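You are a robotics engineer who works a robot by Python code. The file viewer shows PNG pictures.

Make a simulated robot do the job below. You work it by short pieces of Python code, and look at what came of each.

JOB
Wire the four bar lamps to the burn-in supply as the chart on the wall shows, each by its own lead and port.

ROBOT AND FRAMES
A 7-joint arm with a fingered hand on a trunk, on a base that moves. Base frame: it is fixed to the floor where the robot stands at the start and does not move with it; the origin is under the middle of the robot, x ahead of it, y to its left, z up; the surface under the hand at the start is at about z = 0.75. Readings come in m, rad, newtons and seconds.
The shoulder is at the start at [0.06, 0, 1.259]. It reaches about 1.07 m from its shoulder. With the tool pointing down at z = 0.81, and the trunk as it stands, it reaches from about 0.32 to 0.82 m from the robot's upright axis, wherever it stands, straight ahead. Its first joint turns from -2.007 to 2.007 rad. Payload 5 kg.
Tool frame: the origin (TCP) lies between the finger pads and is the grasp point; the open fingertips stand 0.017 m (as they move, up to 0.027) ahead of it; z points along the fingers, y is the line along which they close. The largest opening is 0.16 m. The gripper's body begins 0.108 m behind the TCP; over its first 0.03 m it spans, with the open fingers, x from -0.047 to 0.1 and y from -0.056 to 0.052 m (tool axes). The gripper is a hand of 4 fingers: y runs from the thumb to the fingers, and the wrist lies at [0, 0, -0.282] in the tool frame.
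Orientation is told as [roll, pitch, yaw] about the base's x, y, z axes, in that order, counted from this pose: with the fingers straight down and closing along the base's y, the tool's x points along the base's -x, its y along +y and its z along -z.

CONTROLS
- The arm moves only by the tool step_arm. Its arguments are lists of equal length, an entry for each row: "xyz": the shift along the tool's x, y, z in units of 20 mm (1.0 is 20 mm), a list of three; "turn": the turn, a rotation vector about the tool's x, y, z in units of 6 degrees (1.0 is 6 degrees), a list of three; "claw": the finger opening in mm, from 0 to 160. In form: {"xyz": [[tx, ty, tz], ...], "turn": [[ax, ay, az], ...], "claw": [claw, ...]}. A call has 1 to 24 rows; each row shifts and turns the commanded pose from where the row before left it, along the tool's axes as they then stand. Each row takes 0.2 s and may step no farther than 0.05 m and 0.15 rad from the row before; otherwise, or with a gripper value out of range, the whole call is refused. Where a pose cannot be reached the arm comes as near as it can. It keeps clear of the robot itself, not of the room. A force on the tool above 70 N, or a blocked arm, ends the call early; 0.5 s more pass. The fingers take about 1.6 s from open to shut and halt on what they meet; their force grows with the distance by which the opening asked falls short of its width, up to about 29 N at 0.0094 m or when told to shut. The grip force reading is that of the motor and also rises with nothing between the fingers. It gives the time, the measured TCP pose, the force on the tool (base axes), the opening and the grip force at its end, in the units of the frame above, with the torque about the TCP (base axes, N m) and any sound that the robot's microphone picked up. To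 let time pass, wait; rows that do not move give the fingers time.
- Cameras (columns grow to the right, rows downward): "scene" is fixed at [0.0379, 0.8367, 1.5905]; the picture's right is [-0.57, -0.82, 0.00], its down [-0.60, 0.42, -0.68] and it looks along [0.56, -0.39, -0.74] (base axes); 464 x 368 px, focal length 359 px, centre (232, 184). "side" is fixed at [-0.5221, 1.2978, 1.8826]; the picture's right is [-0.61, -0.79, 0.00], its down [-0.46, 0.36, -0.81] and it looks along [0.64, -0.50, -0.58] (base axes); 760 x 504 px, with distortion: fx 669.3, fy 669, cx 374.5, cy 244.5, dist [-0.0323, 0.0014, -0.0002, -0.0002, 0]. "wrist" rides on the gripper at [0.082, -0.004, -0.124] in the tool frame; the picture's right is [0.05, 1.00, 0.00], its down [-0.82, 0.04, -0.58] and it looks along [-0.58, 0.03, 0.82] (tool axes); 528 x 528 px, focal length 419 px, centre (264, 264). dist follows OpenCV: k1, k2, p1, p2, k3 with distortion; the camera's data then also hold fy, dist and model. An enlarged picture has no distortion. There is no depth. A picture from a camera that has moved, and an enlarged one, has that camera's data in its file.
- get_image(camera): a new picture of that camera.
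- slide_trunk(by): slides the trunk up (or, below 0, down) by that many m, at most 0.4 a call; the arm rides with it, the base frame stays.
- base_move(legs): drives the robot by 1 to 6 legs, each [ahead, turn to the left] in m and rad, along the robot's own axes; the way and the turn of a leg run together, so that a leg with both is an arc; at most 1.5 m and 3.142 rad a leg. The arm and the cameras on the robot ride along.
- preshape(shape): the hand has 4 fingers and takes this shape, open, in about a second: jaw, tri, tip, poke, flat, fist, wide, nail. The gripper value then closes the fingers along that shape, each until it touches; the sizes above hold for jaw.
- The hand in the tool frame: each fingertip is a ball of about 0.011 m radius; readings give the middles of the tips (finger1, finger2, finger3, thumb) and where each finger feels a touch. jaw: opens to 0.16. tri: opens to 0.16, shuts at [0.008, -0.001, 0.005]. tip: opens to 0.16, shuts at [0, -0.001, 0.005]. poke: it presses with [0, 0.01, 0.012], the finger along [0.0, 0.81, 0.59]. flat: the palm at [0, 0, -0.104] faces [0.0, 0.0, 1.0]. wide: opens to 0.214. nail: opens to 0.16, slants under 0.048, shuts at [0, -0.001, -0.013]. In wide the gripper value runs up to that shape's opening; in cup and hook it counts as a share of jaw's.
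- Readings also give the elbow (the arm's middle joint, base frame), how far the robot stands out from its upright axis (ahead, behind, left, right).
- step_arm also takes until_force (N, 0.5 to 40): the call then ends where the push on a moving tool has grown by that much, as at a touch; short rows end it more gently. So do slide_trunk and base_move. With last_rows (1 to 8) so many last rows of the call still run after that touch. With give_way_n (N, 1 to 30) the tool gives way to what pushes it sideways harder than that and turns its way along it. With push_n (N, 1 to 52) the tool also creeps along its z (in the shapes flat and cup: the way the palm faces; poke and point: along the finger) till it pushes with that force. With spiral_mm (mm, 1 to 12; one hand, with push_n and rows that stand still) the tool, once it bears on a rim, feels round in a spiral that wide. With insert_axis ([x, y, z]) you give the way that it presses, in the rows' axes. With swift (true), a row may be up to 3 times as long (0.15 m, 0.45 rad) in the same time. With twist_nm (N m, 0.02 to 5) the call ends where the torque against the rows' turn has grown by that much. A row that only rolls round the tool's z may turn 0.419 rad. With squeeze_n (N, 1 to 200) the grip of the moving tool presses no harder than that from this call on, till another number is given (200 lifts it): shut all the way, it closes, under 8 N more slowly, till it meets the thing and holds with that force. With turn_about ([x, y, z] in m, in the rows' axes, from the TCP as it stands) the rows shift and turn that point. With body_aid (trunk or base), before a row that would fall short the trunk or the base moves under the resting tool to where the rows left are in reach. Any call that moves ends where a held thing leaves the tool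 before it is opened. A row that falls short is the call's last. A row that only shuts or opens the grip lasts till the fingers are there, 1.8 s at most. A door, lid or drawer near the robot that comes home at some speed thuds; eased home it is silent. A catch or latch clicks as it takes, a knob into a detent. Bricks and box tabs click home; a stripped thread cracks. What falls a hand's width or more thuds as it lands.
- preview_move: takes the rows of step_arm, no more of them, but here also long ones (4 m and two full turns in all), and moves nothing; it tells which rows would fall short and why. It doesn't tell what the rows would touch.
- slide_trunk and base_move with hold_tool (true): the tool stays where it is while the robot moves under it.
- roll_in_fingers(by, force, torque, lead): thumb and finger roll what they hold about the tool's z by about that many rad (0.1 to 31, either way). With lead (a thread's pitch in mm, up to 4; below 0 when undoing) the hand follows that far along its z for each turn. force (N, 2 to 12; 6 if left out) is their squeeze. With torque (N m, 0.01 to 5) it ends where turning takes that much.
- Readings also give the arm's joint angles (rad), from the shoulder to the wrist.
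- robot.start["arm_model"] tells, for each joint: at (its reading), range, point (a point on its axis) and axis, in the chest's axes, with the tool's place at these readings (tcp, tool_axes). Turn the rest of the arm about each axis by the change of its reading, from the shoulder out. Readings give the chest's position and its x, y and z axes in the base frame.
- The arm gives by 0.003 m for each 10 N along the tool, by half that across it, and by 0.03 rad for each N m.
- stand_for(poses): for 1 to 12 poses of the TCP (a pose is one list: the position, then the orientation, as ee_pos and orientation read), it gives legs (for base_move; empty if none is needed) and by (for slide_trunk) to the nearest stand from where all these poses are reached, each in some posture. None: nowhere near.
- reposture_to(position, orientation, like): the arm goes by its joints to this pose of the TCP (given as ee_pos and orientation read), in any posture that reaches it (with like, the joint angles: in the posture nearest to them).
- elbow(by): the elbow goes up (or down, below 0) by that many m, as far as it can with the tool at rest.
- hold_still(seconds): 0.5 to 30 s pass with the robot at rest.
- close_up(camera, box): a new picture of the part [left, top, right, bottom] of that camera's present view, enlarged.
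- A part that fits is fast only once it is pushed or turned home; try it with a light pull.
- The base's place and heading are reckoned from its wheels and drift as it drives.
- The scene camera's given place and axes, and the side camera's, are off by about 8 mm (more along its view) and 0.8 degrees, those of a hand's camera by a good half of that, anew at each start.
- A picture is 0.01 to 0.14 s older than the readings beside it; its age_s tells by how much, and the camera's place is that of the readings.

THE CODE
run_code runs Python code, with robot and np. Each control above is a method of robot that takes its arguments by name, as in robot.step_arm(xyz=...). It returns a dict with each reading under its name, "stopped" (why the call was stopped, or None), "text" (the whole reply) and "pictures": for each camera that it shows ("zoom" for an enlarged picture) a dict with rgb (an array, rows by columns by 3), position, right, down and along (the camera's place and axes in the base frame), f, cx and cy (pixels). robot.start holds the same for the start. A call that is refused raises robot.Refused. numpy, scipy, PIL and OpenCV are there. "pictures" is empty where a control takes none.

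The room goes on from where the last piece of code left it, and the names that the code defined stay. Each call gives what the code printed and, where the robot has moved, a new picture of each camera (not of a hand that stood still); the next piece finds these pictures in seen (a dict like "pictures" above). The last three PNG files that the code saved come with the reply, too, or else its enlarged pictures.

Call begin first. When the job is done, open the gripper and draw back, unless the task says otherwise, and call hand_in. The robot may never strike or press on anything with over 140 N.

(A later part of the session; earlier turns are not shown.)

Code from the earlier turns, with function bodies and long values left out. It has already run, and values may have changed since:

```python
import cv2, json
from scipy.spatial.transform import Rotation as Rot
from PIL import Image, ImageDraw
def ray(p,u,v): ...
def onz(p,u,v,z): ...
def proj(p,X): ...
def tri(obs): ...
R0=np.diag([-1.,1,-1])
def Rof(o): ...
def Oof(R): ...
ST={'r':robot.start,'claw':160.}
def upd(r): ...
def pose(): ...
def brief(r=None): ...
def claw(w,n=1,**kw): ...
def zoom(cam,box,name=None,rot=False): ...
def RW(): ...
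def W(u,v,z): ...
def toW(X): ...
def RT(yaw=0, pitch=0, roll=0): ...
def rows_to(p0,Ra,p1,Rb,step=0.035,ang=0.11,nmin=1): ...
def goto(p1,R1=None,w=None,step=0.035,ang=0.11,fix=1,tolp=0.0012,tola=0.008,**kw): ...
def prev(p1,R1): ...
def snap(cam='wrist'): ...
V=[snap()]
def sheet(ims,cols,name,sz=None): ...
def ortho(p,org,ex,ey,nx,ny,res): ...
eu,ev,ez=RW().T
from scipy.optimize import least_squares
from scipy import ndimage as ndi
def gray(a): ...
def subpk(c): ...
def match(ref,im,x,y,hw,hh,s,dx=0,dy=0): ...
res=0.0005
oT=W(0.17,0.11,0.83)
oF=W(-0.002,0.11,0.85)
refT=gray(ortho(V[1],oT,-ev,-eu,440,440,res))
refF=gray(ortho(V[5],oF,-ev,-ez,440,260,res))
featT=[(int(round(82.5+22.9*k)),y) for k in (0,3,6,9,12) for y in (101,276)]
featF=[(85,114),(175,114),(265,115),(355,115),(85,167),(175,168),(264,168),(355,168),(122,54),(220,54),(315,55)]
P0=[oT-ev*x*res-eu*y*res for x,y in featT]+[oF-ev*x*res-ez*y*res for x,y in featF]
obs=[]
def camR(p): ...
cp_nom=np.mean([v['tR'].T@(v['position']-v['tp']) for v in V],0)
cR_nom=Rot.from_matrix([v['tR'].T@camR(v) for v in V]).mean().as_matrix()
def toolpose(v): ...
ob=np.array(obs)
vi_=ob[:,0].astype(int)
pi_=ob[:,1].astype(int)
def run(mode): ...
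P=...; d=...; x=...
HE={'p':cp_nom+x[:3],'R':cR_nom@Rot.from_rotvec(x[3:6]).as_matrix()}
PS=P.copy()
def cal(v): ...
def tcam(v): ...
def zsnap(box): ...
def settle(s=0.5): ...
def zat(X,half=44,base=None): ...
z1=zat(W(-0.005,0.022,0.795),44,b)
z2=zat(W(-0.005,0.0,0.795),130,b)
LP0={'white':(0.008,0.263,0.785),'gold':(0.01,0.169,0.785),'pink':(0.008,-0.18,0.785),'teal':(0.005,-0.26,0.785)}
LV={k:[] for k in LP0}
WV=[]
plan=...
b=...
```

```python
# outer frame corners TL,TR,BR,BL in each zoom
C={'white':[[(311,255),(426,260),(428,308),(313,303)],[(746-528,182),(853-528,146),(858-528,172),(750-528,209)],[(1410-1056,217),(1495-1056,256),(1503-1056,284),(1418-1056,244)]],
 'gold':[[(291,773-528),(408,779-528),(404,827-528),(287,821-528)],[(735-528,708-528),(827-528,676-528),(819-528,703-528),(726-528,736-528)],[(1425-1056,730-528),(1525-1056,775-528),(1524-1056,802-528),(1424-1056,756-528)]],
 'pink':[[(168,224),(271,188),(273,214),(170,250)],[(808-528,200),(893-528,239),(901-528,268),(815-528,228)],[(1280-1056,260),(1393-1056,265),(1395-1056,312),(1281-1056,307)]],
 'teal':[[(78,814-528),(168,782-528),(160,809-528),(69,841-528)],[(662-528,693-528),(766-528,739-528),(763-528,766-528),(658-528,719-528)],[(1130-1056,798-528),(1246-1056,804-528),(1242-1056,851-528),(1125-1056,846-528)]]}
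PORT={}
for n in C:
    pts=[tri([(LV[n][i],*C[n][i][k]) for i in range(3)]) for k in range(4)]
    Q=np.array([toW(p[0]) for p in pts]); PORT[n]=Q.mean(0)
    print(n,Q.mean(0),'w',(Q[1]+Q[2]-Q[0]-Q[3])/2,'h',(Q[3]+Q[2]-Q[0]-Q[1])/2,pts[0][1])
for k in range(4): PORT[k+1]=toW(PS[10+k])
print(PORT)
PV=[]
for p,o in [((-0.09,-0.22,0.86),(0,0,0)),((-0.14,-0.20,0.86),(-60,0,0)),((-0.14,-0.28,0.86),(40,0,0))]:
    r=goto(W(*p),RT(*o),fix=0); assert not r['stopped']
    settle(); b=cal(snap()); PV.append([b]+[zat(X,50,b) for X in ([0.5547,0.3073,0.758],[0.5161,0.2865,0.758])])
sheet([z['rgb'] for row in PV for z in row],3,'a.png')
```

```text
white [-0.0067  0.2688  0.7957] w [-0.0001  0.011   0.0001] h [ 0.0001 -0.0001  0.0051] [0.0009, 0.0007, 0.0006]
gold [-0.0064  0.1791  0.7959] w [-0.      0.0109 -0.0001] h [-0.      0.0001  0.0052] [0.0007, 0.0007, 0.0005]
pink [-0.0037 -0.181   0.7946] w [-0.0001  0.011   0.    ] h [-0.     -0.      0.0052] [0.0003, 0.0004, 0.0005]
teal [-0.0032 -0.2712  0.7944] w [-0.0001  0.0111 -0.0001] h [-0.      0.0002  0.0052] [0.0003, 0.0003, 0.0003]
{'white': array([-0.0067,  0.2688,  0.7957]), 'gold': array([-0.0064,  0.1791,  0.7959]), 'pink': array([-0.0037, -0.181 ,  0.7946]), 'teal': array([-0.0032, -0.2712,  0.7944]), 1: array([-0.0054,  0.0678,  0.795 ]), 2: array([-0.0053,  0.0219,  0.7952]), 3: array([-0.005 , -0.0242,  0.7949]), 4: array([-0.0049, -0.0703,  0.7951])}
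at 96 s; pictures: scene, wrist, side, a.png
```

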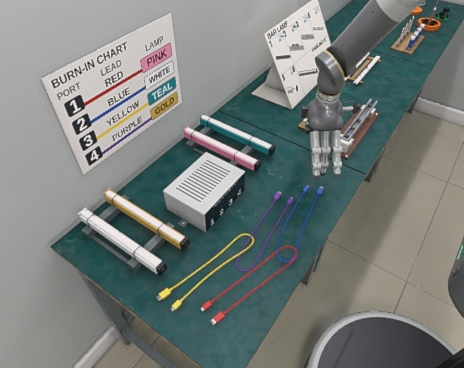

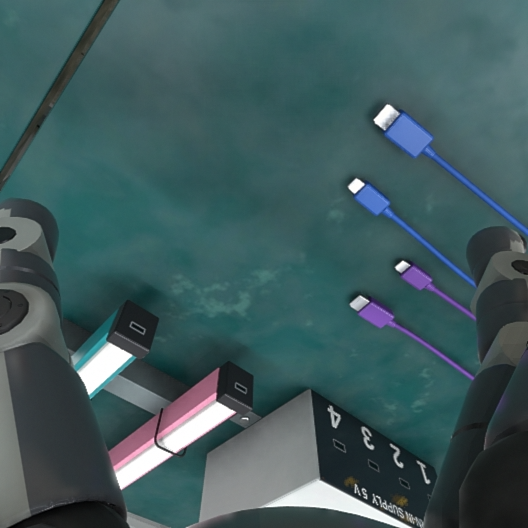

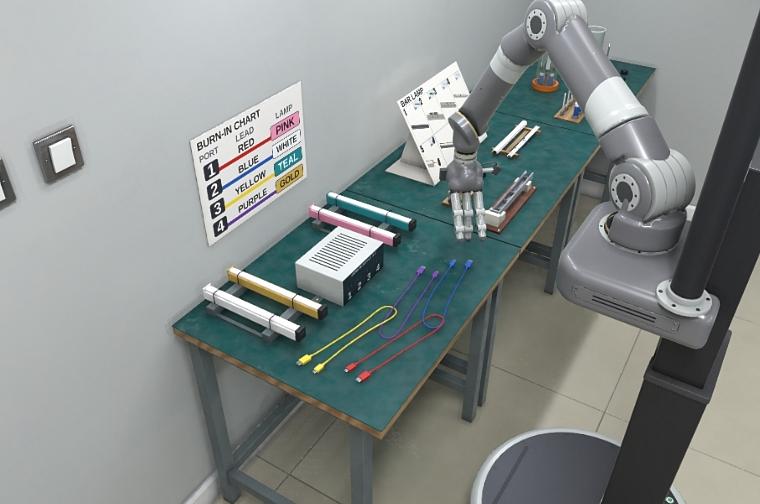

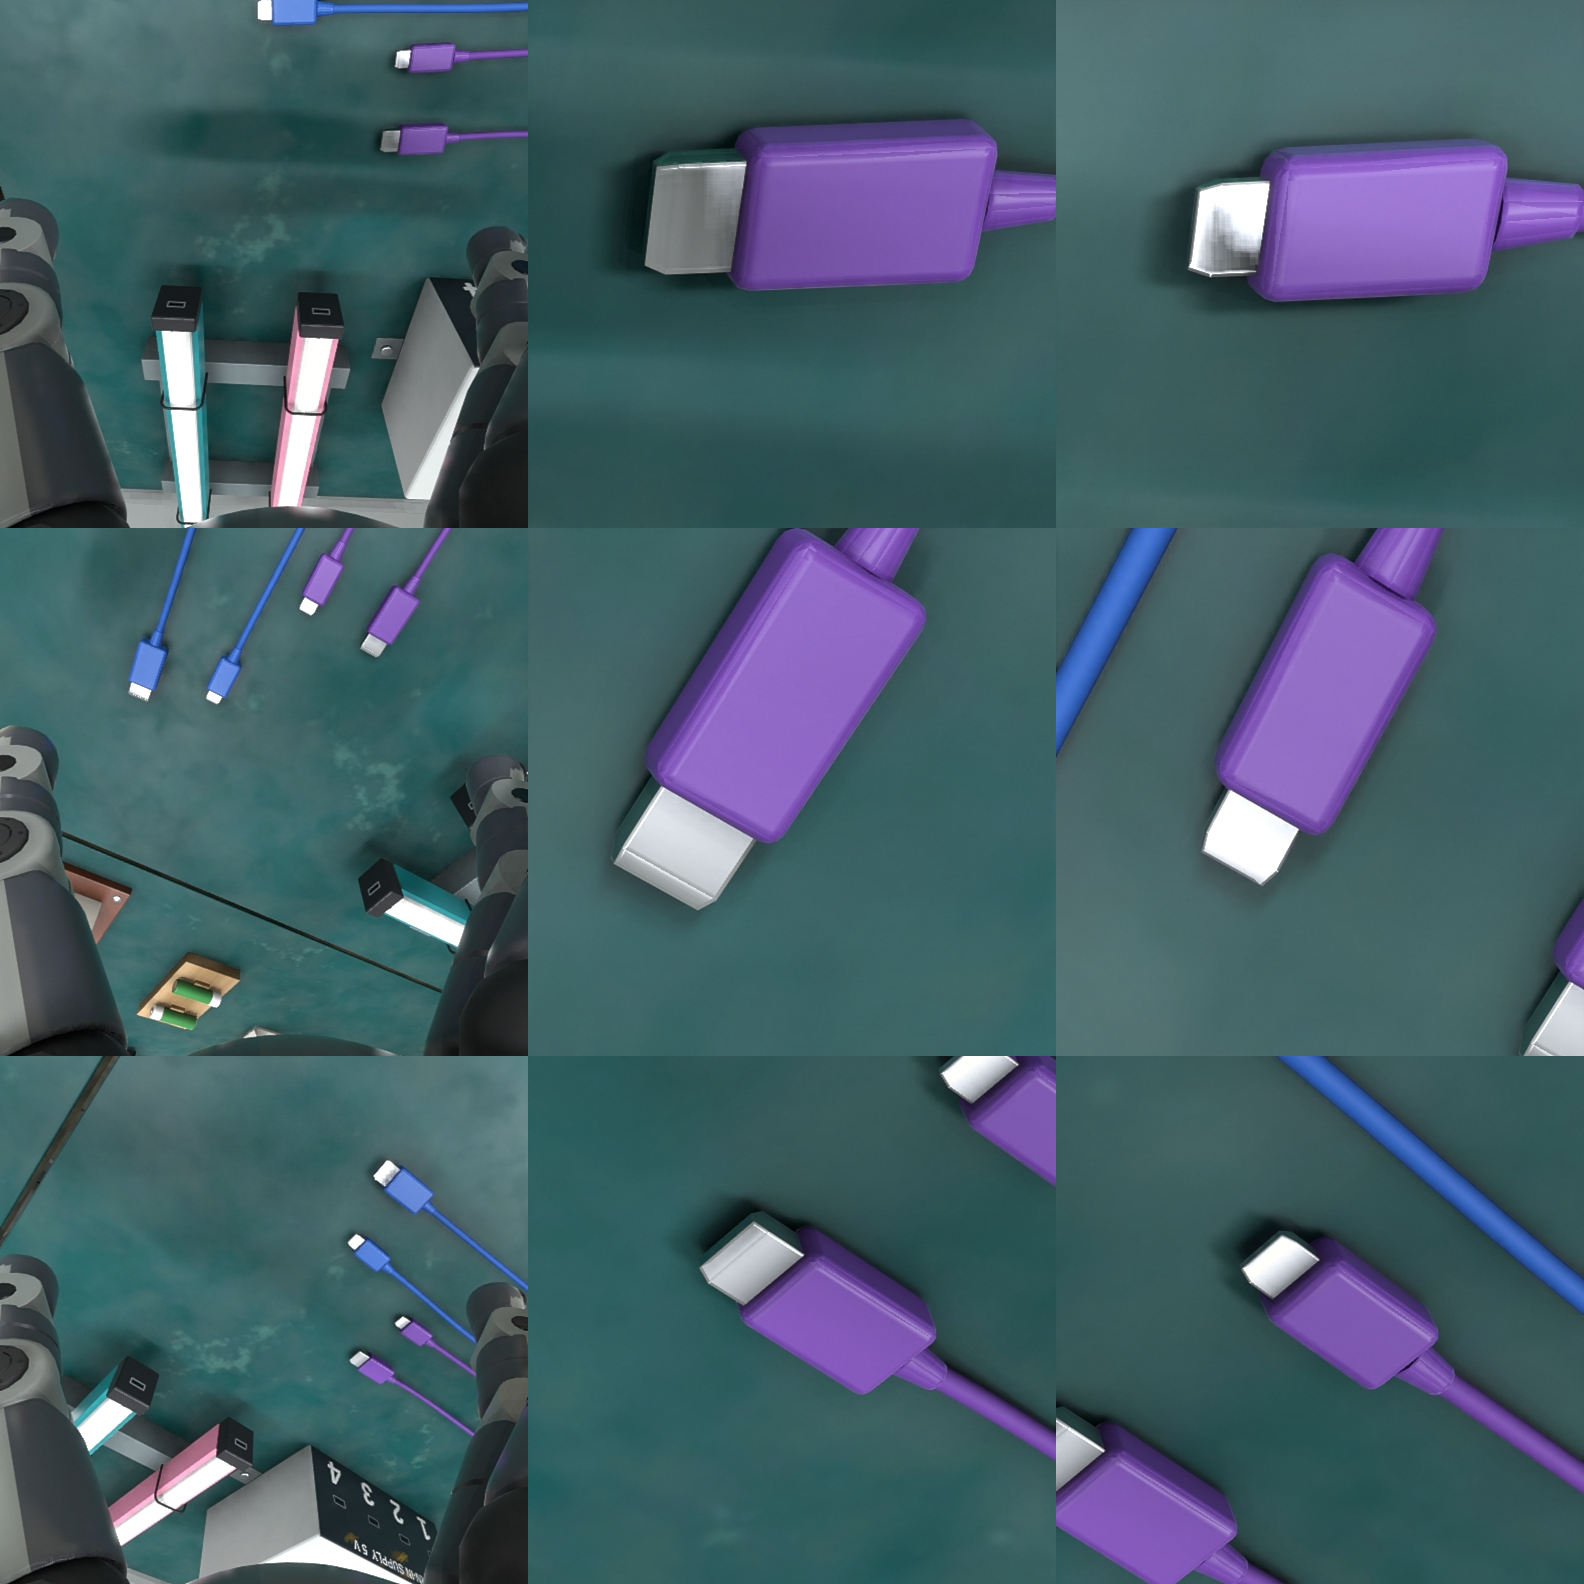

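```python
O0=W(-0.005,-0.0012,0); H0=0.3575; eu,ev,ez=RW().T
PORT={'white':0.27,'gold':0.18,'pink':-0.18,'teal':-0.27,1:0.069,2:0.023,3:-0.023,4:-0.069}; ZP=0.795
from scipy.spatial import ConvexHull
HUE={'purple':(125,150),'blue':(102,120),'yellow':(18,35),'red':(170,8)}
def cmask(rgb,col):
    h=cv2.cvtColor(cv2.GaussianBlur(rgb,(3,3),0.7),cv2.COLOR_RGB2HSV); a,b=HUE[col]
    hm=((h[...,0]>=a)&(h[...,0]<=b)) if a<b else ((h[...,0]>=a)|(h[...,0]<=b))
    return hm&(h[...,1]>70)&(h[...,2]>55)
def sdf(m): return np.where(m,-(ndi.distance_transform_edt(m)-0.5),ndi.distance_transform_edt(~m)-0.5)
def projN(p,X):
    d=X-p['position']; z=d@p['along']
    return np.stack([p['cx']+p['f']*(d@p['right'])/z,p['cy']+p['f']*(d@p['down'])/z],-1)
sph=np.array([[np.cos(a)*np.cos(b),np.sin(a)*np.cos(b),np.sin(b)] for a in np.radians([0,30,60,90]) for b in np.radians([0,30,60,90])])
def rbox(L,Wd,T,r):  # plug frame: x forward, origin at the body's front face
    return np.vstack([(np.array([L/2-r,Wd/2-r,T/2-r])+r*sph)*np.array([sx,sy,sz]) for sx in(-1,1) for sy in(-1,1) for sz in(-1,1)])-[L/2,0,0]
def tongue(l,w,t,c=0.002,dc=0.0007):
    return np.array([[xx,sy*(w/2-k),sz*(t/2-k)] for xx,k in((0,0),(l-c,0),(l,dc)) for sy in(-1,1) for sz in(-1,1)])
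def hulld(pts2,q):
    h=ConvexHull(pts2); return (q@h.equations[:,:2].T+h.equations[:,2]).max(1)
def contour(m,seed=None):
    lab,n=ndi.label(m)
    if seed is None: k=np.argmax(np.bincount(lab.ravel())[1:])+1
    else:
        ind=ndi.distance_transform_edt(lab==0,return_distances=False,return_indices=True)
        sy,sx=int(np.clip(seed[1],0,m.shape[0]-1)),int(np.clip(seed[0],0,m.shape[1]-1)); k=lab[ind[0][sy,sx],ind[1][sy,sx]]
    mm=ndi.binary_fill_holes(lab==k).astype(np.uint8)
    up=cv2.resize(mm*255,None,fx=3,fy=3,interpolation=cv2.INTER_LINEAR)>127
    cs,_=cv2.findContours(up.astype(np.uint8),cv2.RETR_EXTERNAL,cv2.CHAIN_APPROX_NONE); c=(max(cs,key=len)[::8,0]+0.5)/3
    return c[(c.min(1)>2)&(c.max(1)<m.shape[0]-2)]
def draw(p,sets):
    im=p['rgb'].copy()
    for X,colr in sets:
        q=projN(p,X); h=q[ConvexHull(q).vertices]
        cv2.polylines(im,[np.round((h-0.5)*16).astype(np.int32)],True,colr,1,cv2.LINE_AA,4)
    return im
DIM={}
outs=[]
for kind,j,tips in (('A',1,[(648,215-0),(655,880-528),(728,1245-1056)]),('C',2,[(1193,228),(1232,866-528),(1260,1252-1056)])):
    zs=[PV[i][j] for i in range(3)]
    off=528*j
    Xt,e=tri([(zs[i],tips[i][0]-off,tips[i][1]) for i in range(3)]); print('tip',toW(Xt),e)
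    cs=[contour(cmask(z['rgb'],'purple'),(264,264) if i<2 else (310,264)) for i,z in enumerate(zs)]
    def f(x):
        R=Rot.from_euler('ZYX',[x[3],x[14],0]).as_matrix(); B=rbox(*x[4:8])@R.T+x[:3]; out=[]
        for i,(z,c) in enumerate(zip(zs,cs)):
            out.append(hulld(projN(z,B)+x[8+2*i:10+2*i],c))
        return np.r_[np.concatenate(out),x[8:14]/4,x[14]/0.02]
    yaw=H0-np.pi/2
    x0=np.r_[Xt-0.01*np.array([np.cos(yaw),np.sin(yaw),0])-[0,0,0.002],yaw,[0.026,0.016,0.008,0.0015] if kind=='A' else [0.022,0.012,0.007,0.0015],np.zeros(7)]
    for fs in (10,3,1):
        s=least_squares(f,x0,loss='cauchy',f_scale=fs,x_scale=np.r_[[.001]*3,.02,[.001]*4,[3]*6,.02]); x0=s.x
    print(kind,toW(x0[:3]),np.degrees(x0[3]-H0),x0[4:8]*1000,x0[8:])
    R=Rot.from_euler('ZYX',[x0[3],x0[14],0]).as_matrix(); print('tip in plug',R.T@(Xt-x0[:3]))
    for z in zs: outs.append(draw(z,[(rbox(*x0[4:8])@R.T+x0[:3],(255,255,0)),((tongue(0.011,0.012,0.0045) if kind=='A' else tongue(0.007,0.0084,0.0026))@R.T+x0[:3],(255,0,0))]))
sheet(outs,3,'a.png')
```

```text
tip [-0.0961 -0.1531  0.754 ] [0.0004, 0.0012, 0.0012]
A [-0.0891 -0.1434  0.7313] -84.53878775907302 [28.2358 18.5476  5.8181  2.011 ] [ 64.601   -0.9954 -20.323   20.8786  71.4145  80.3641  -0.0156]
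tip in plug [ 0.0094 -0.0078  0.0225]
tip [-0.1381 -0.1551  0.7533] [0.0003, 0.001, 0.0013]
C [-0.1387 -0.1472  0.7544] -83.70489161269022 [24.0006 11.4629  7.86   -0.    ] [ -4.8107  -1.0802 -11.5324   1.2748   5.5303   9.6287   0.0516]
tip in plug [ 0.0079 -0.0002 -0.0006]
at 96 s; pictures: a.png
```

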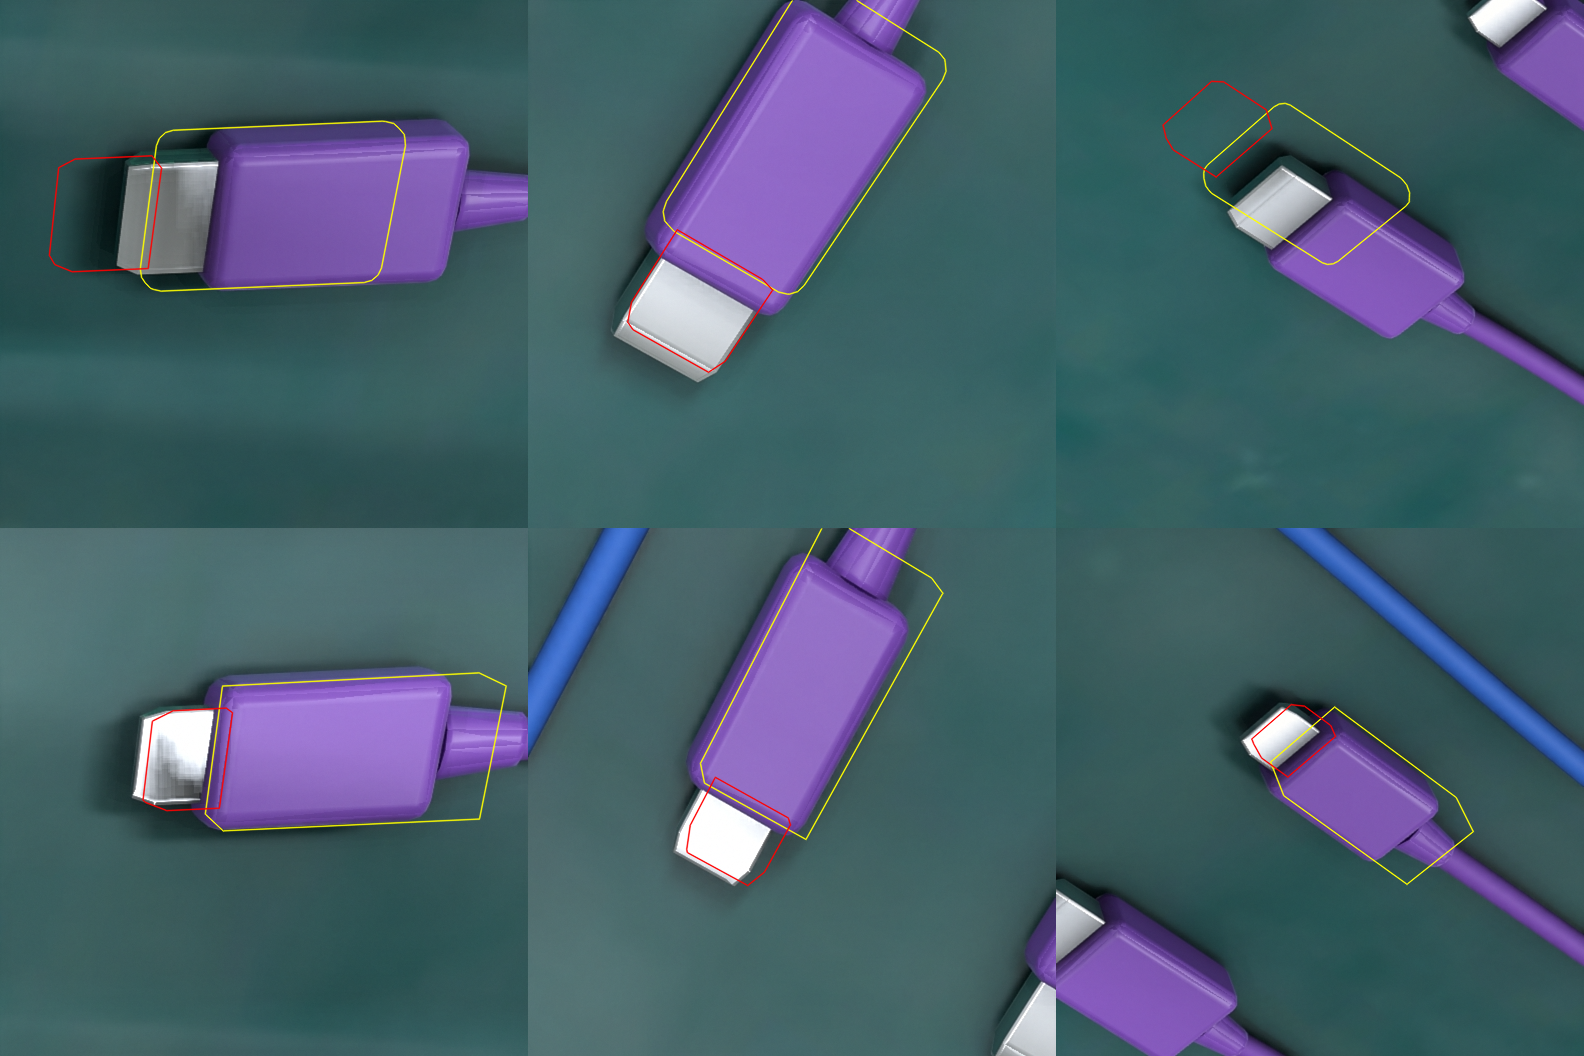

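```python
aa=np.linspace(0,2*np.pi,20,endpoint=False)
def cone(L,l,r0,r1): return np.vstack([np.c_[np.full(20,xx),r*np.cos(aa),r*np.sin(aa)] for xx,r in((-L+0.0005,r0),(-L-l,r1))])
def rob(e,s): return np.sign(e)*np.sqrt(np.log1p((e/s)**2))*s
outs=[]
for kind,j,tips in (('A',1,[(648,215-0),(655,880-528),(728,1245-1056)]),('C',2,[(1193,228),(1232,866-528),(1260,1252-1056)])):
    zs=[PV[i][j] for i in range(3)]; off=528*j
    Xt,e=tri([(zs[i],tips[i][0]-off,tips[i][1]) for i in range(3)])
    cs=[contour(cmask(z['rgb'],'purple'),(264,264) if i<2 else (310,264)) for i,z in enumerate(zs)]
    def f(x,fs):
        R=Rot.from_euler('ZYX',[x[3],x[14],0]).as_matrix(); B=rbox(*x[4:8])@R.T+x[:3]; K=cone(x[4],*x[15:18])@R.T+x[:3]; out=[]
        for i,(z,c) in enumerate(zip(zs,cs)):
            out.append(rob(np.minimum(hulld(projN(z,B)+x[8+2*i:10+2*i],c),hulld(projN(z,K)+x[8+2*i:10+2*i],c)),fs))
        return np.r_[np.concatenate(out)/fs,x[8:14]/3,x[14]/0.01,(x[7]-0.0015)/0.0003,(x[15]-0.008)/0.0005]
    yaw=H0-np.radians(84)
    x0=np.r_[Xt-(0.01 if kind=='A' else 0.007)*np.array([np.cos(yaw),np.sin(yaw),0]),yaw,[0.025,0.016,0.008,0.0015] if kind=='A' else [0.021,0.012,0.007,0.0015],np.zeros(7),0.008,0.003,0.0022]
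    for fs in (6,3,1.5):
        s=least_squares(f,x0,args=(fs,),x_scale=np.r_[[.001]*3,.02,[.001]*4,[3]*6,.02,[.001]*3]); x0=s.x
    print(kind,toW(x0[:3]),np.degrees(x0[3]-H0),x0[4:8]*1000,x0[8:15],x0[15:]*1000)
    R=Rot.from_euler('ZYX',[x0[3],x0[14],0]).as_matrix(); print('tip in plug',R.T@(Xt-x0[:3]))
    for i,z in enumerate(zs):
        z=dict(z); z['cx']+=x0[8+2*i]; z['cy']+=x0[9+2*i]
        outs.append(draw(z,[(rbox(*x0[4:8])@R.T+x0[:3],(255,255,0)),(cone(x0[4],*x0[15:18])@R.T+x0[:3],(255,255,0)),((tongue(0.010,0.012,0.0045) if kind=='A' else tongue(0.007,0.0084,0.0026))@R.T+x0[:3],(255,0,0))]))
sheet(outs,3,'a.png')
```

```text
A [-0.0975 -0.144   0.7555] -84.38528794410848 [25.9405 17.3685  3.8949  1.7907] [-0.7937 -0.4625 -7.7041 -2.9009 -1.6337  5.6973 -0.0109] [10.8315  3.2145  1.7118]
tip in plug [ 0.0091  0.0005 -0.0016]
C [-0.1387 -0.1482  0.754 ] -84.30560660873878 [21.9832 13.3039  4.9927  1.9796] [-1.422  -1.8018 -9.9571 -1.9549 -3.3671  7.0444 -0.0219] [11.1039  3.2439  1.7619]
tip in plug [ 0.0069 -0.0001 -0.0009]
at 96 s; pictures: a.png
```

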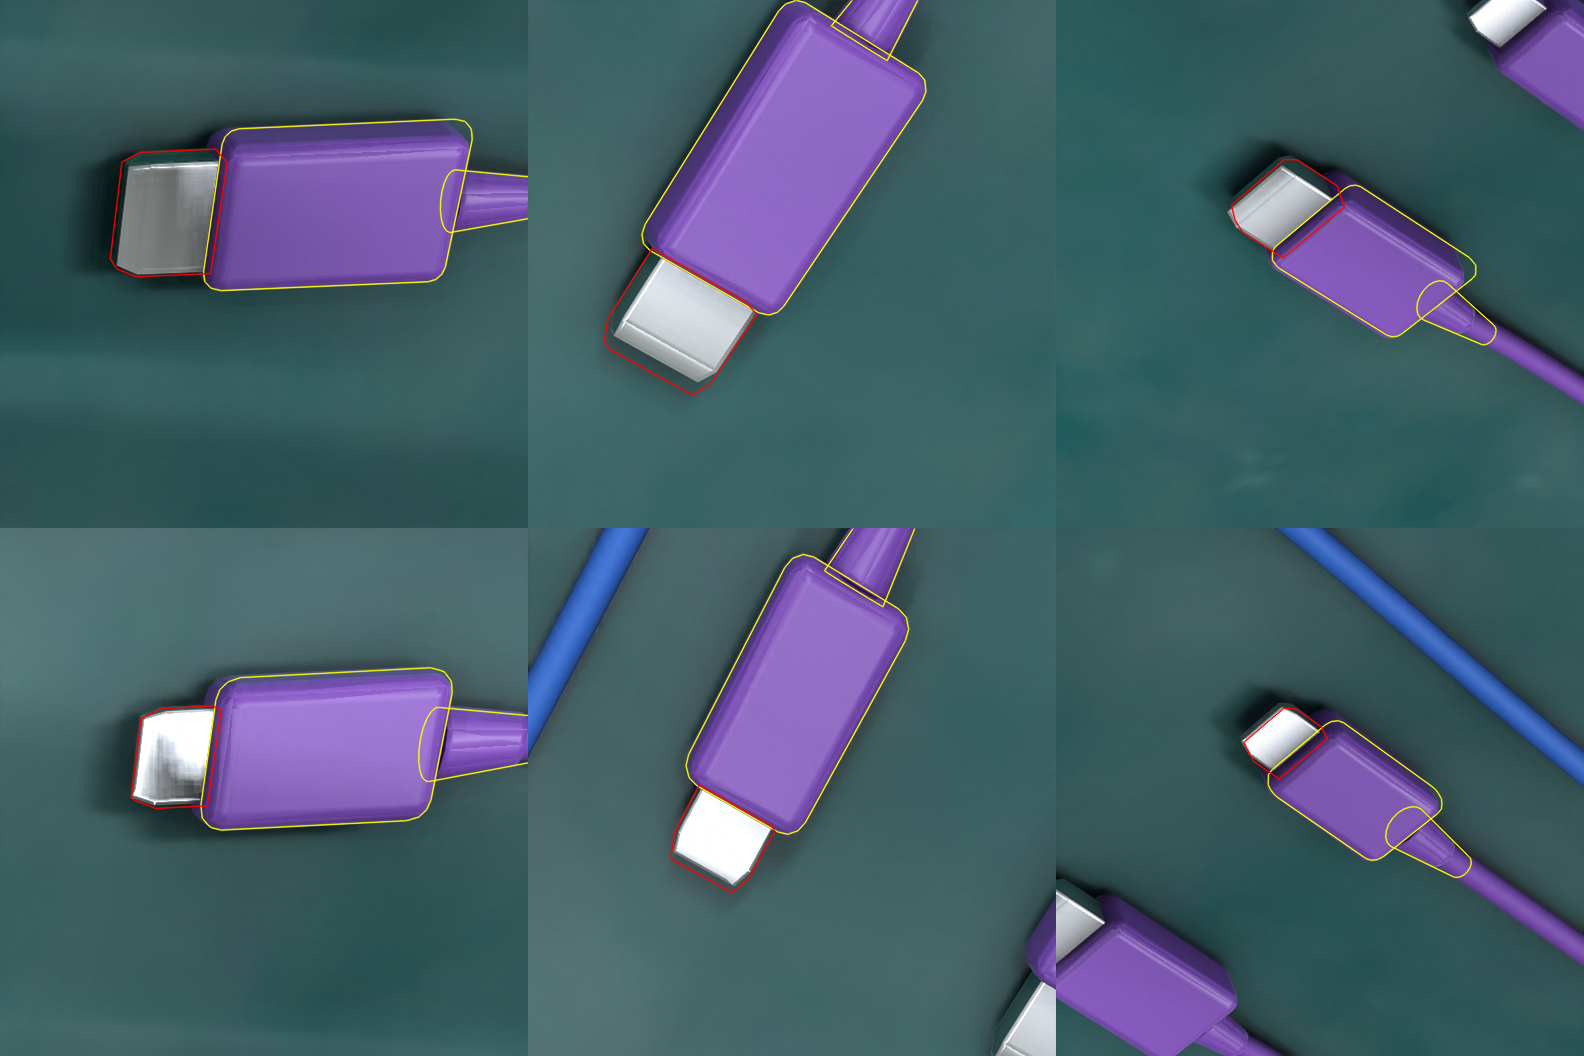

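```python
outs=[]
for kind,j,p0 in (('A',1,W(-0.0975,-0.1437,0.754)),('C',2,W(-0.1387,-0.148,0.7535))):
    zs=[PV[i][j] for i in range(3)]
    cs=[contour(cmask(z['rgb'],'purple'),(264,264) if i<2 else (310,264)) for i,z in enumerate(zs)]
    def f(x,fs,sT):
        R=Rot.from_euler('ZYX',[x[3],x[14],0]).as_matrix(); B=rbox(*x[4:8])@R.T+x[:3]; K=cone(x[4],0.008,0.003,0.0023)@R.T+x[:3]; out=[]
        for i,(z,c) in enumerate(zip(zs,cs)):
            out.append(rob(np.minimum(hulld(projN(z,B)+x[8+2*i:10+2*i],c),hulld(projN(z,K)+x[8+2*i:10+2*i],c)),fs))
        return np.r_[np.concatenate(out)/fs,x[8:14]/5,x[14]/0.002,(x[7]-0.0015)/0.0003,(x[6]-T0)/sT,(x[2]-p0[2])/0.0003]
    T0=0.008 if kind=='A' else 0.007
    x0=np.r_[p0,H0-np.radians(84.3),[0.026,0.016,0.008,0.0015] if kind=='A' else [0.022,0.0125,0.007,0.0015],-1,-1,-8,-2,-2,6,0]
    for fs,sT in ((4,1e-5),(1.5,1e-5),(1,1e-3)):
        s=least_squares(f,x0,args=(fs,sT),x_scale=np.r_[[.001]*3,.02,[.001]*4,[3]*6,.02]); x0=s.x
    print(kind,toW(x0[:3]),np.degrees(x0[3]-H0),x0[4:8]*1000,x0[8:15])
    R=Rot.from_euler('ZYX',[x0[3],x0[14],0]).as_matrix()
    for i,z in enumerate(zs):
        z=dict(z); z['cx']+=x0[8+2*i]; z['cy']+=x0[9+2*i]
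        outs.append(draw(z,[(rbox(*x0[4:8])@R.T+x0[:3],(255,255,0)),(cone(x0[4],0.008,0.003,0.0023)@R.T+x0[:3],(255,255,0)),((tongue(0.010,0.012,0.0045) if kind=='A' else tongue(0.007,0.0084,0.0026))@R.T+x0[:3],(255,0,0))]))
sheet(outs,3,'a.png')
```

```text
A [-0.0967 -0.1432  0.754 ] -84.31325454307756 [25.7703 15.8494  8.7069  1.9876] [ -8.6771  -3.8279 -14.9863   1.0575  -8.6953   0.5995  -0.0003]
C [-0.1383 -0.1476  0.7534] -84.13131951672175 [21.9925 13.3585  5.0357  2.0384] [ -4.9125  -5.9226 -16.4922   2.1908  -3.7935   4.5245  -0.002 ]
at 96 s; pictures: a.png
```

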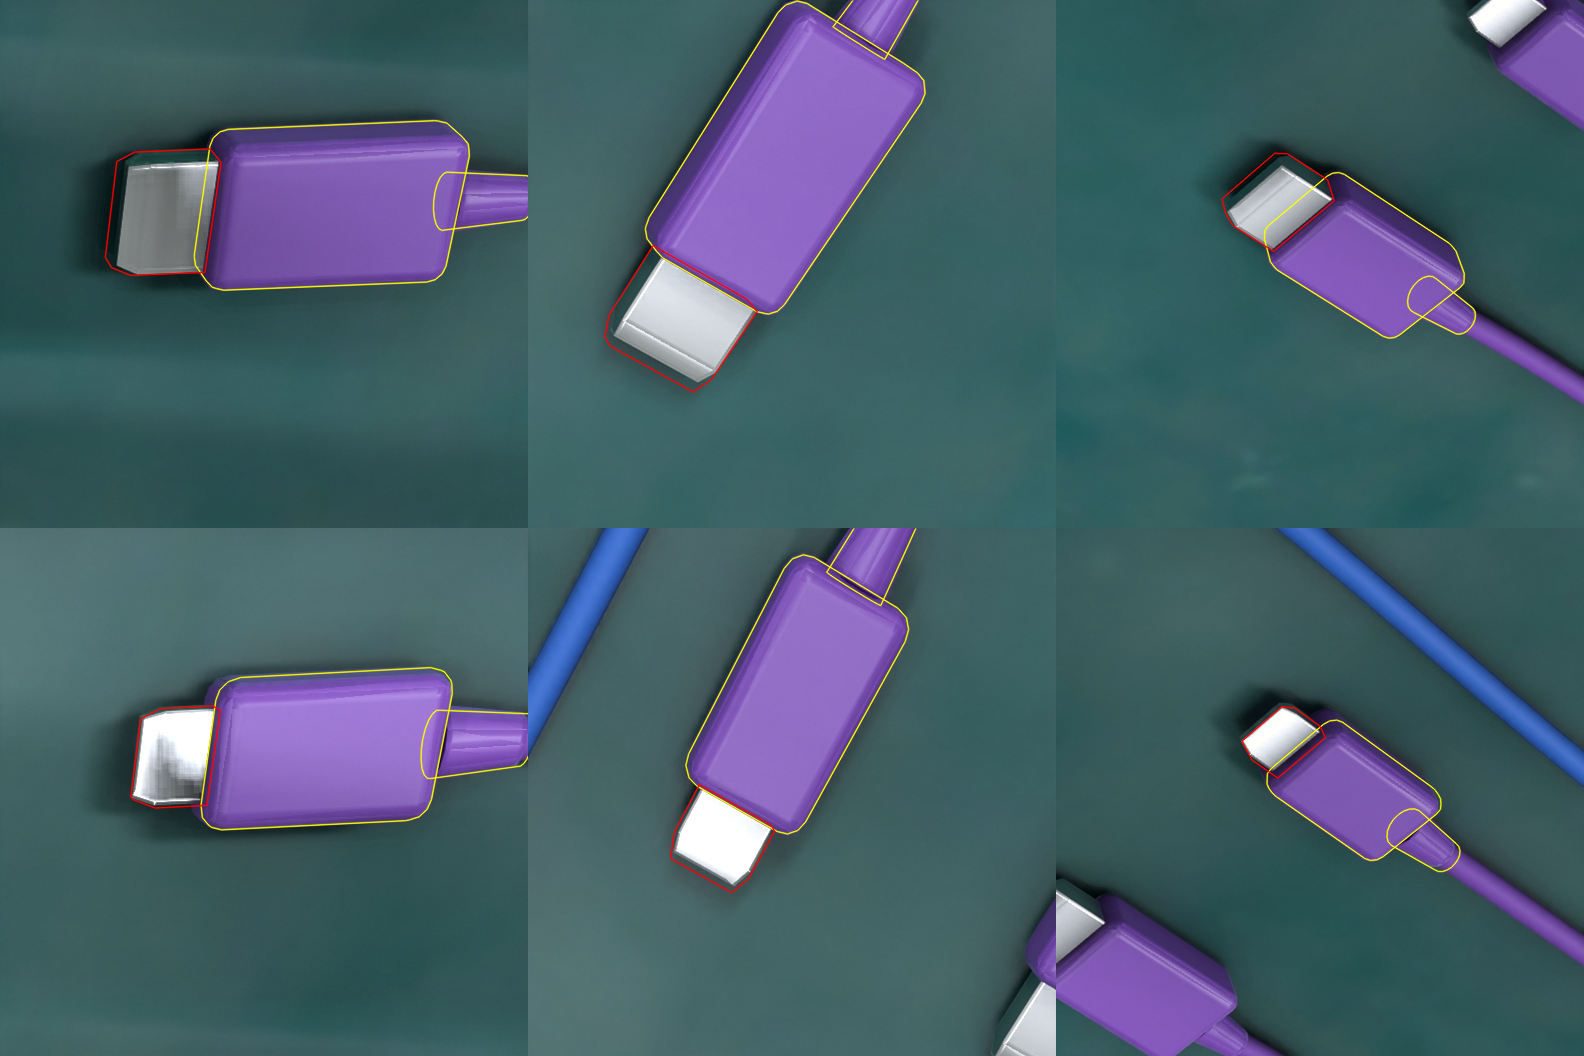

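```python
DIM={'A':dict(L=0.026,W=0.016,T=0.0085,r=0.002,tl=0.009,tw=0.012,tt=0.0045),'C':dict(L=0.022,W=0.013,T=0.007,r=0.002,tl=0.0068,tw=0.0083,tt=0.0026)}
ZT=0.750
def RG(yaw,pitch=40,roll=3):
    # yaw about z, roll about the plug's axis (idle side up), then lean
    return Rot.from_euler('z',H0+np.radians(yaw)).as_matrix()@Rot.from_euler('x',np.radians(roll)).as_matrix()@Rot.from_euler('y',-np.radians(pitch)).as_matrix()@R0
r=goto(W(-0.15,-0.15,0.92),RT(0,10),fix=0)
upd(robot.preshape(shape='tip')); claw(16,2)
r=goto(W(-0.12,-0.14,0.88),RG(-84)); brief(); print(r['joint angles'],r['elbow']); settle()
b=snap(); tc=tcam(b)
ft=np.array(ST['r']['fingertips']); print(ft)
u3=np.random.randn(600,3);u3/=np.linalg.norm(u3,axis=1)[:,None]
z=zoom('wrist',[170,170,370,370]); zt=tcam(z)
Image.fromarray(draw(zt,[(np.array([0,0.019,0.006])+0.011*u3,(255,0,0)),(np.array([0,-0.021,0.004])+0.013*u3,(255,0,0))])).resize((1056,1056),Image.BICUBIC).save('a.png')
def fz(cam,X,half,name=None):
    p=robot.get_image(camera=cam)['pictures'][cam]; u,v=proj(p,X); h,w=p['rgb'].shape[:2]; hw=half*w/h
    return zoom(cam,[max(0,u-hw),max(0,v-half),min(w,u+hw),min(h,v+half)],name)
p,R=pose()
fz('side',p-R[:,2]*0.05,60,'b.png'); fz('scene',p-R[:,2]*0.05,50,'c.png')
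```

```text
t 106.4 stop None p [0.5307, 0.2948, 0.8807] o [0.07, -0.702, -1.154] F [-0.3, -0.2, -0.7] T [-0.02, 0.02, 0.0] w 0.0158 gf 0.1
    joints allow a turn about the tool's z of : [1.745, -3.84]
[-0.988, 1.443, -1.07, 1.934, 0.843, 0.569, -0.702] [0.1376, 0.613, 1.2889]
[[ 0.0302  0.1234 -0.0159]
 [ 0.      0.0196  0.0056]
 [-0.031   0.1244 -0.0151]
 [-0.0001 -0.0214  0.0037]]
at 107 s; pictures: scene, wrist, side, a.png, b.png, c.png
```

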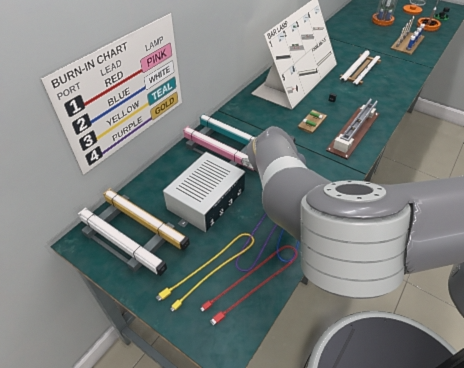

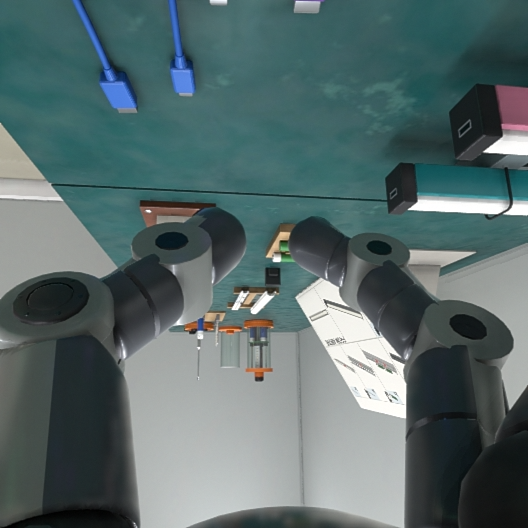

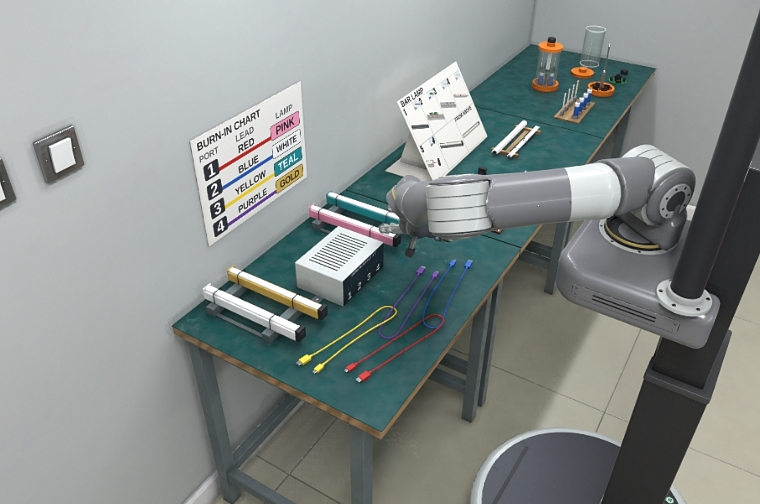

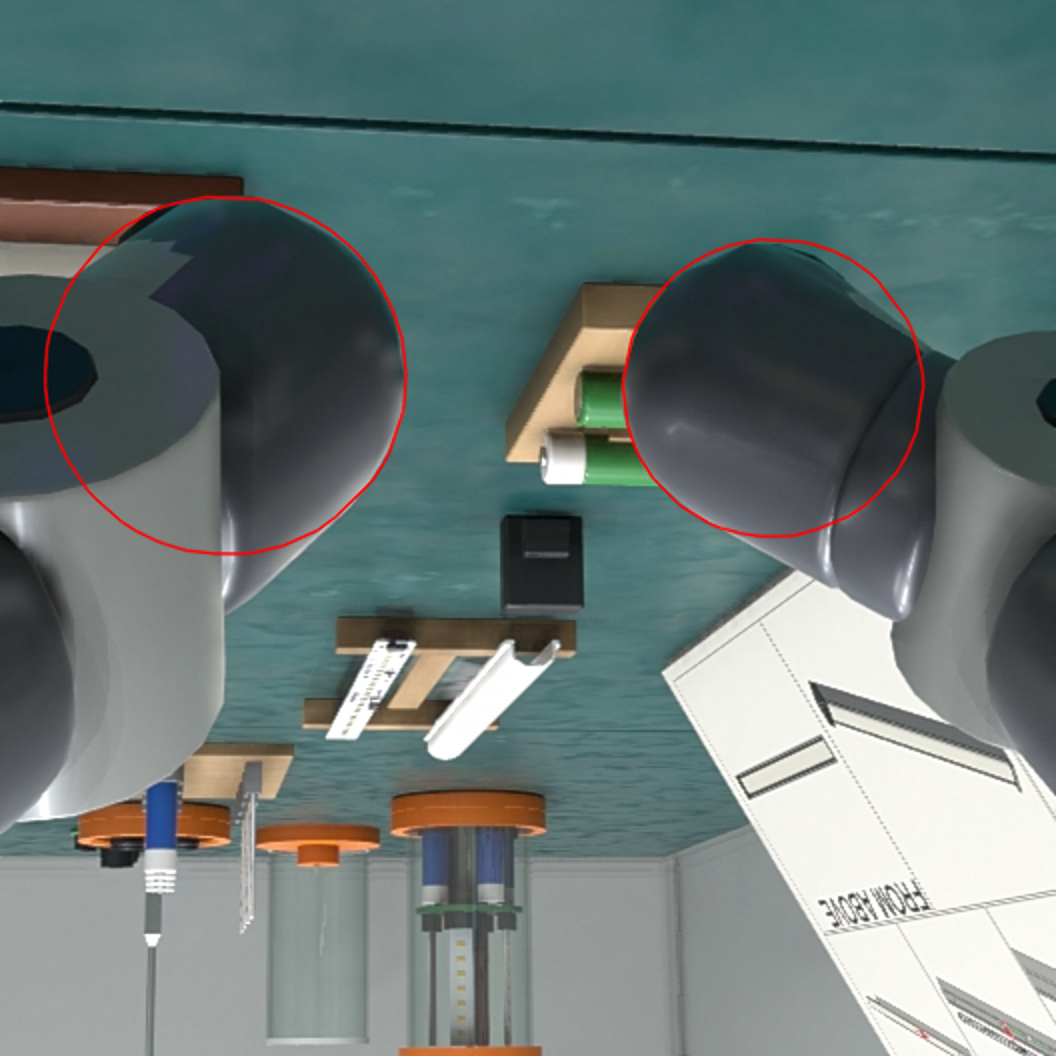

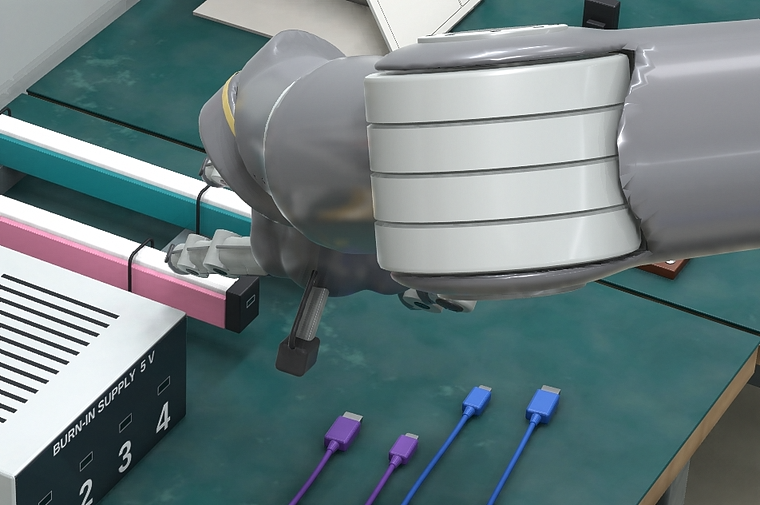

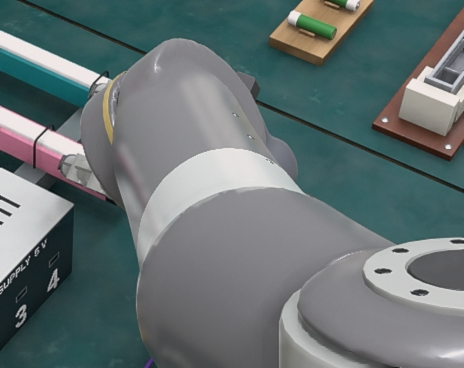

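```python
def topmap(views,name,z=0.753,u0=0.06,u1=-0.32,v0=0.42,v1=-0.42,res=0.0006,split=None):
    nx=int((v0-v1)/res);ny=int((u0-u1)/res)
    ims=[ortho(v,W(u0,v0,z),-ev,-eu,nx,ny,res) for v in views]
    out=ims[0].copy()
    if len(ims)>1:
        edges=np.linspace(0,nx,len(ims)+1).astype(int) if split is None else [0]+[int((v0-s)/res) for s in split]+[nx]
        for i,m in enumerate(ims): out[:,edges[i]:edges[i+1]]=m[:,edges[i]:edges[i+1]]
    for vv in np.arange(-0.4,0.41,0.1):
        xx=int((v0-vv)/res); cv2.line(out,(xx,0),(xx,14),(255,255,255),1); cv2.line(out,(xx,ny-14),(xx,ny),(255,255,255),1); cv2.putText(out,'%.1f'%vv,(xx+3,ny-4),0,0.45,(255,255,255),1)
        for uu in np.arange(-0.3,0.01,0.1): cv2.drawMarker(out,(xx,int((u0-uu)/res)),(255,255,255),cv2.MARKER_CROSS,7,1)
    for uu in np.arange(-0.3,0.01,0.1):
        yy=int((u0-uu)/res); cv2.putText(out,'%.1f'%uu,(2,yy),0,0.45,(255,255,255),1)
    Image.fromarray(out).save(name)
def overview(name='map.png',order=(1,0)):
    vs=[None,None]
    for i in order:
        r=goto(W(-0.17,(0.17,-0.15)[i],1.03),RT(0,-5),w=160,fix=0,step=0.045,ang=0.14); assert not r['stopped']
        settle(); vs[i]=cal(snap())
    topmap(vs,name,split=[0.02]); return vs
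goto(W(-0.14,-0.14,0.96),RG(-60,30),fix=0)
OV=overview(); print(ST['r']['joint angles'])
```

```text
[-0.744, 0.546, -0.454, 1.915, 0.084, 0.984, -1.772]
at 114 s; pictures: scene, wrist, side, map.png
```

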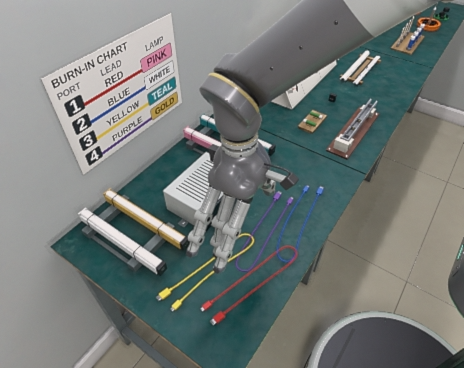

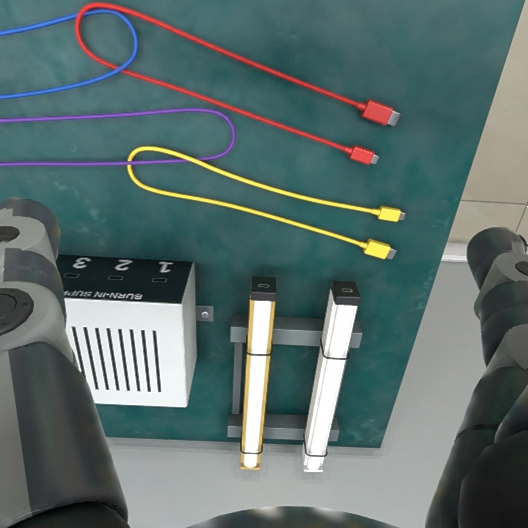

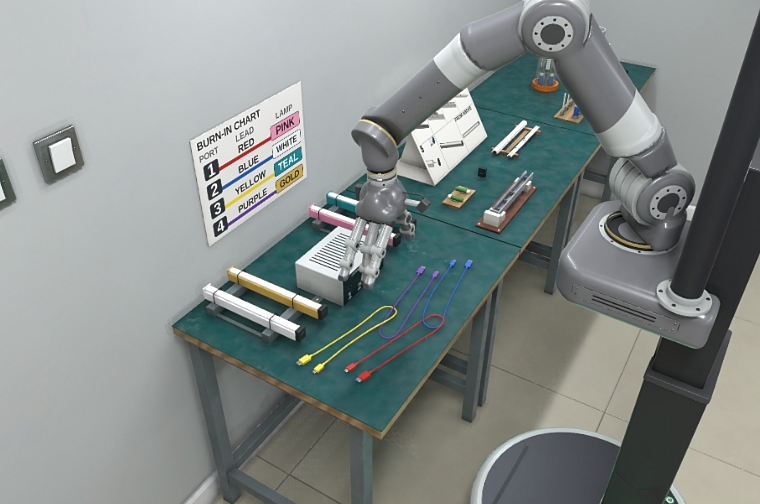

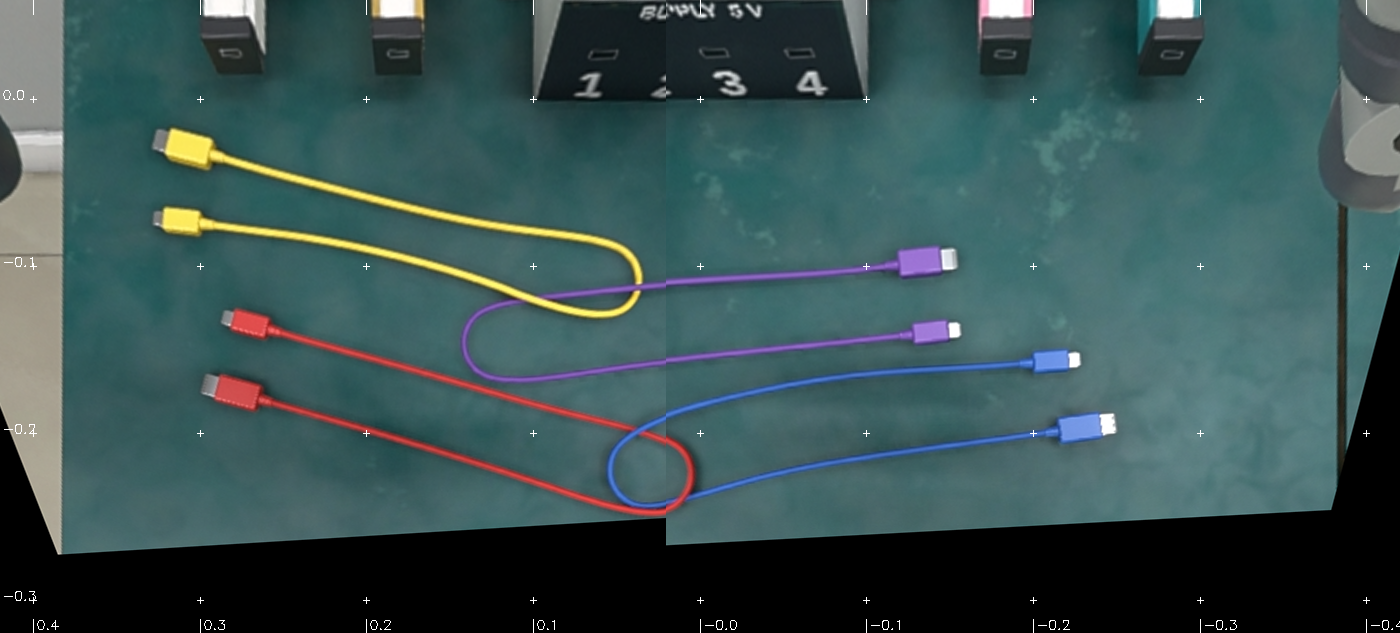

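```python
zs=[zat(W(-0.112,0.037,0.753),30),zat(W(-0.119,0.097,0.753),30),zat(W(-0.2,0.037,0.753),30),zat(W(-0.243,0.015,0.753),30)]
sheet([z['rgb'] for z in zs],2,'a.png')
```

```text
at 114 s; pictures: a.png
```

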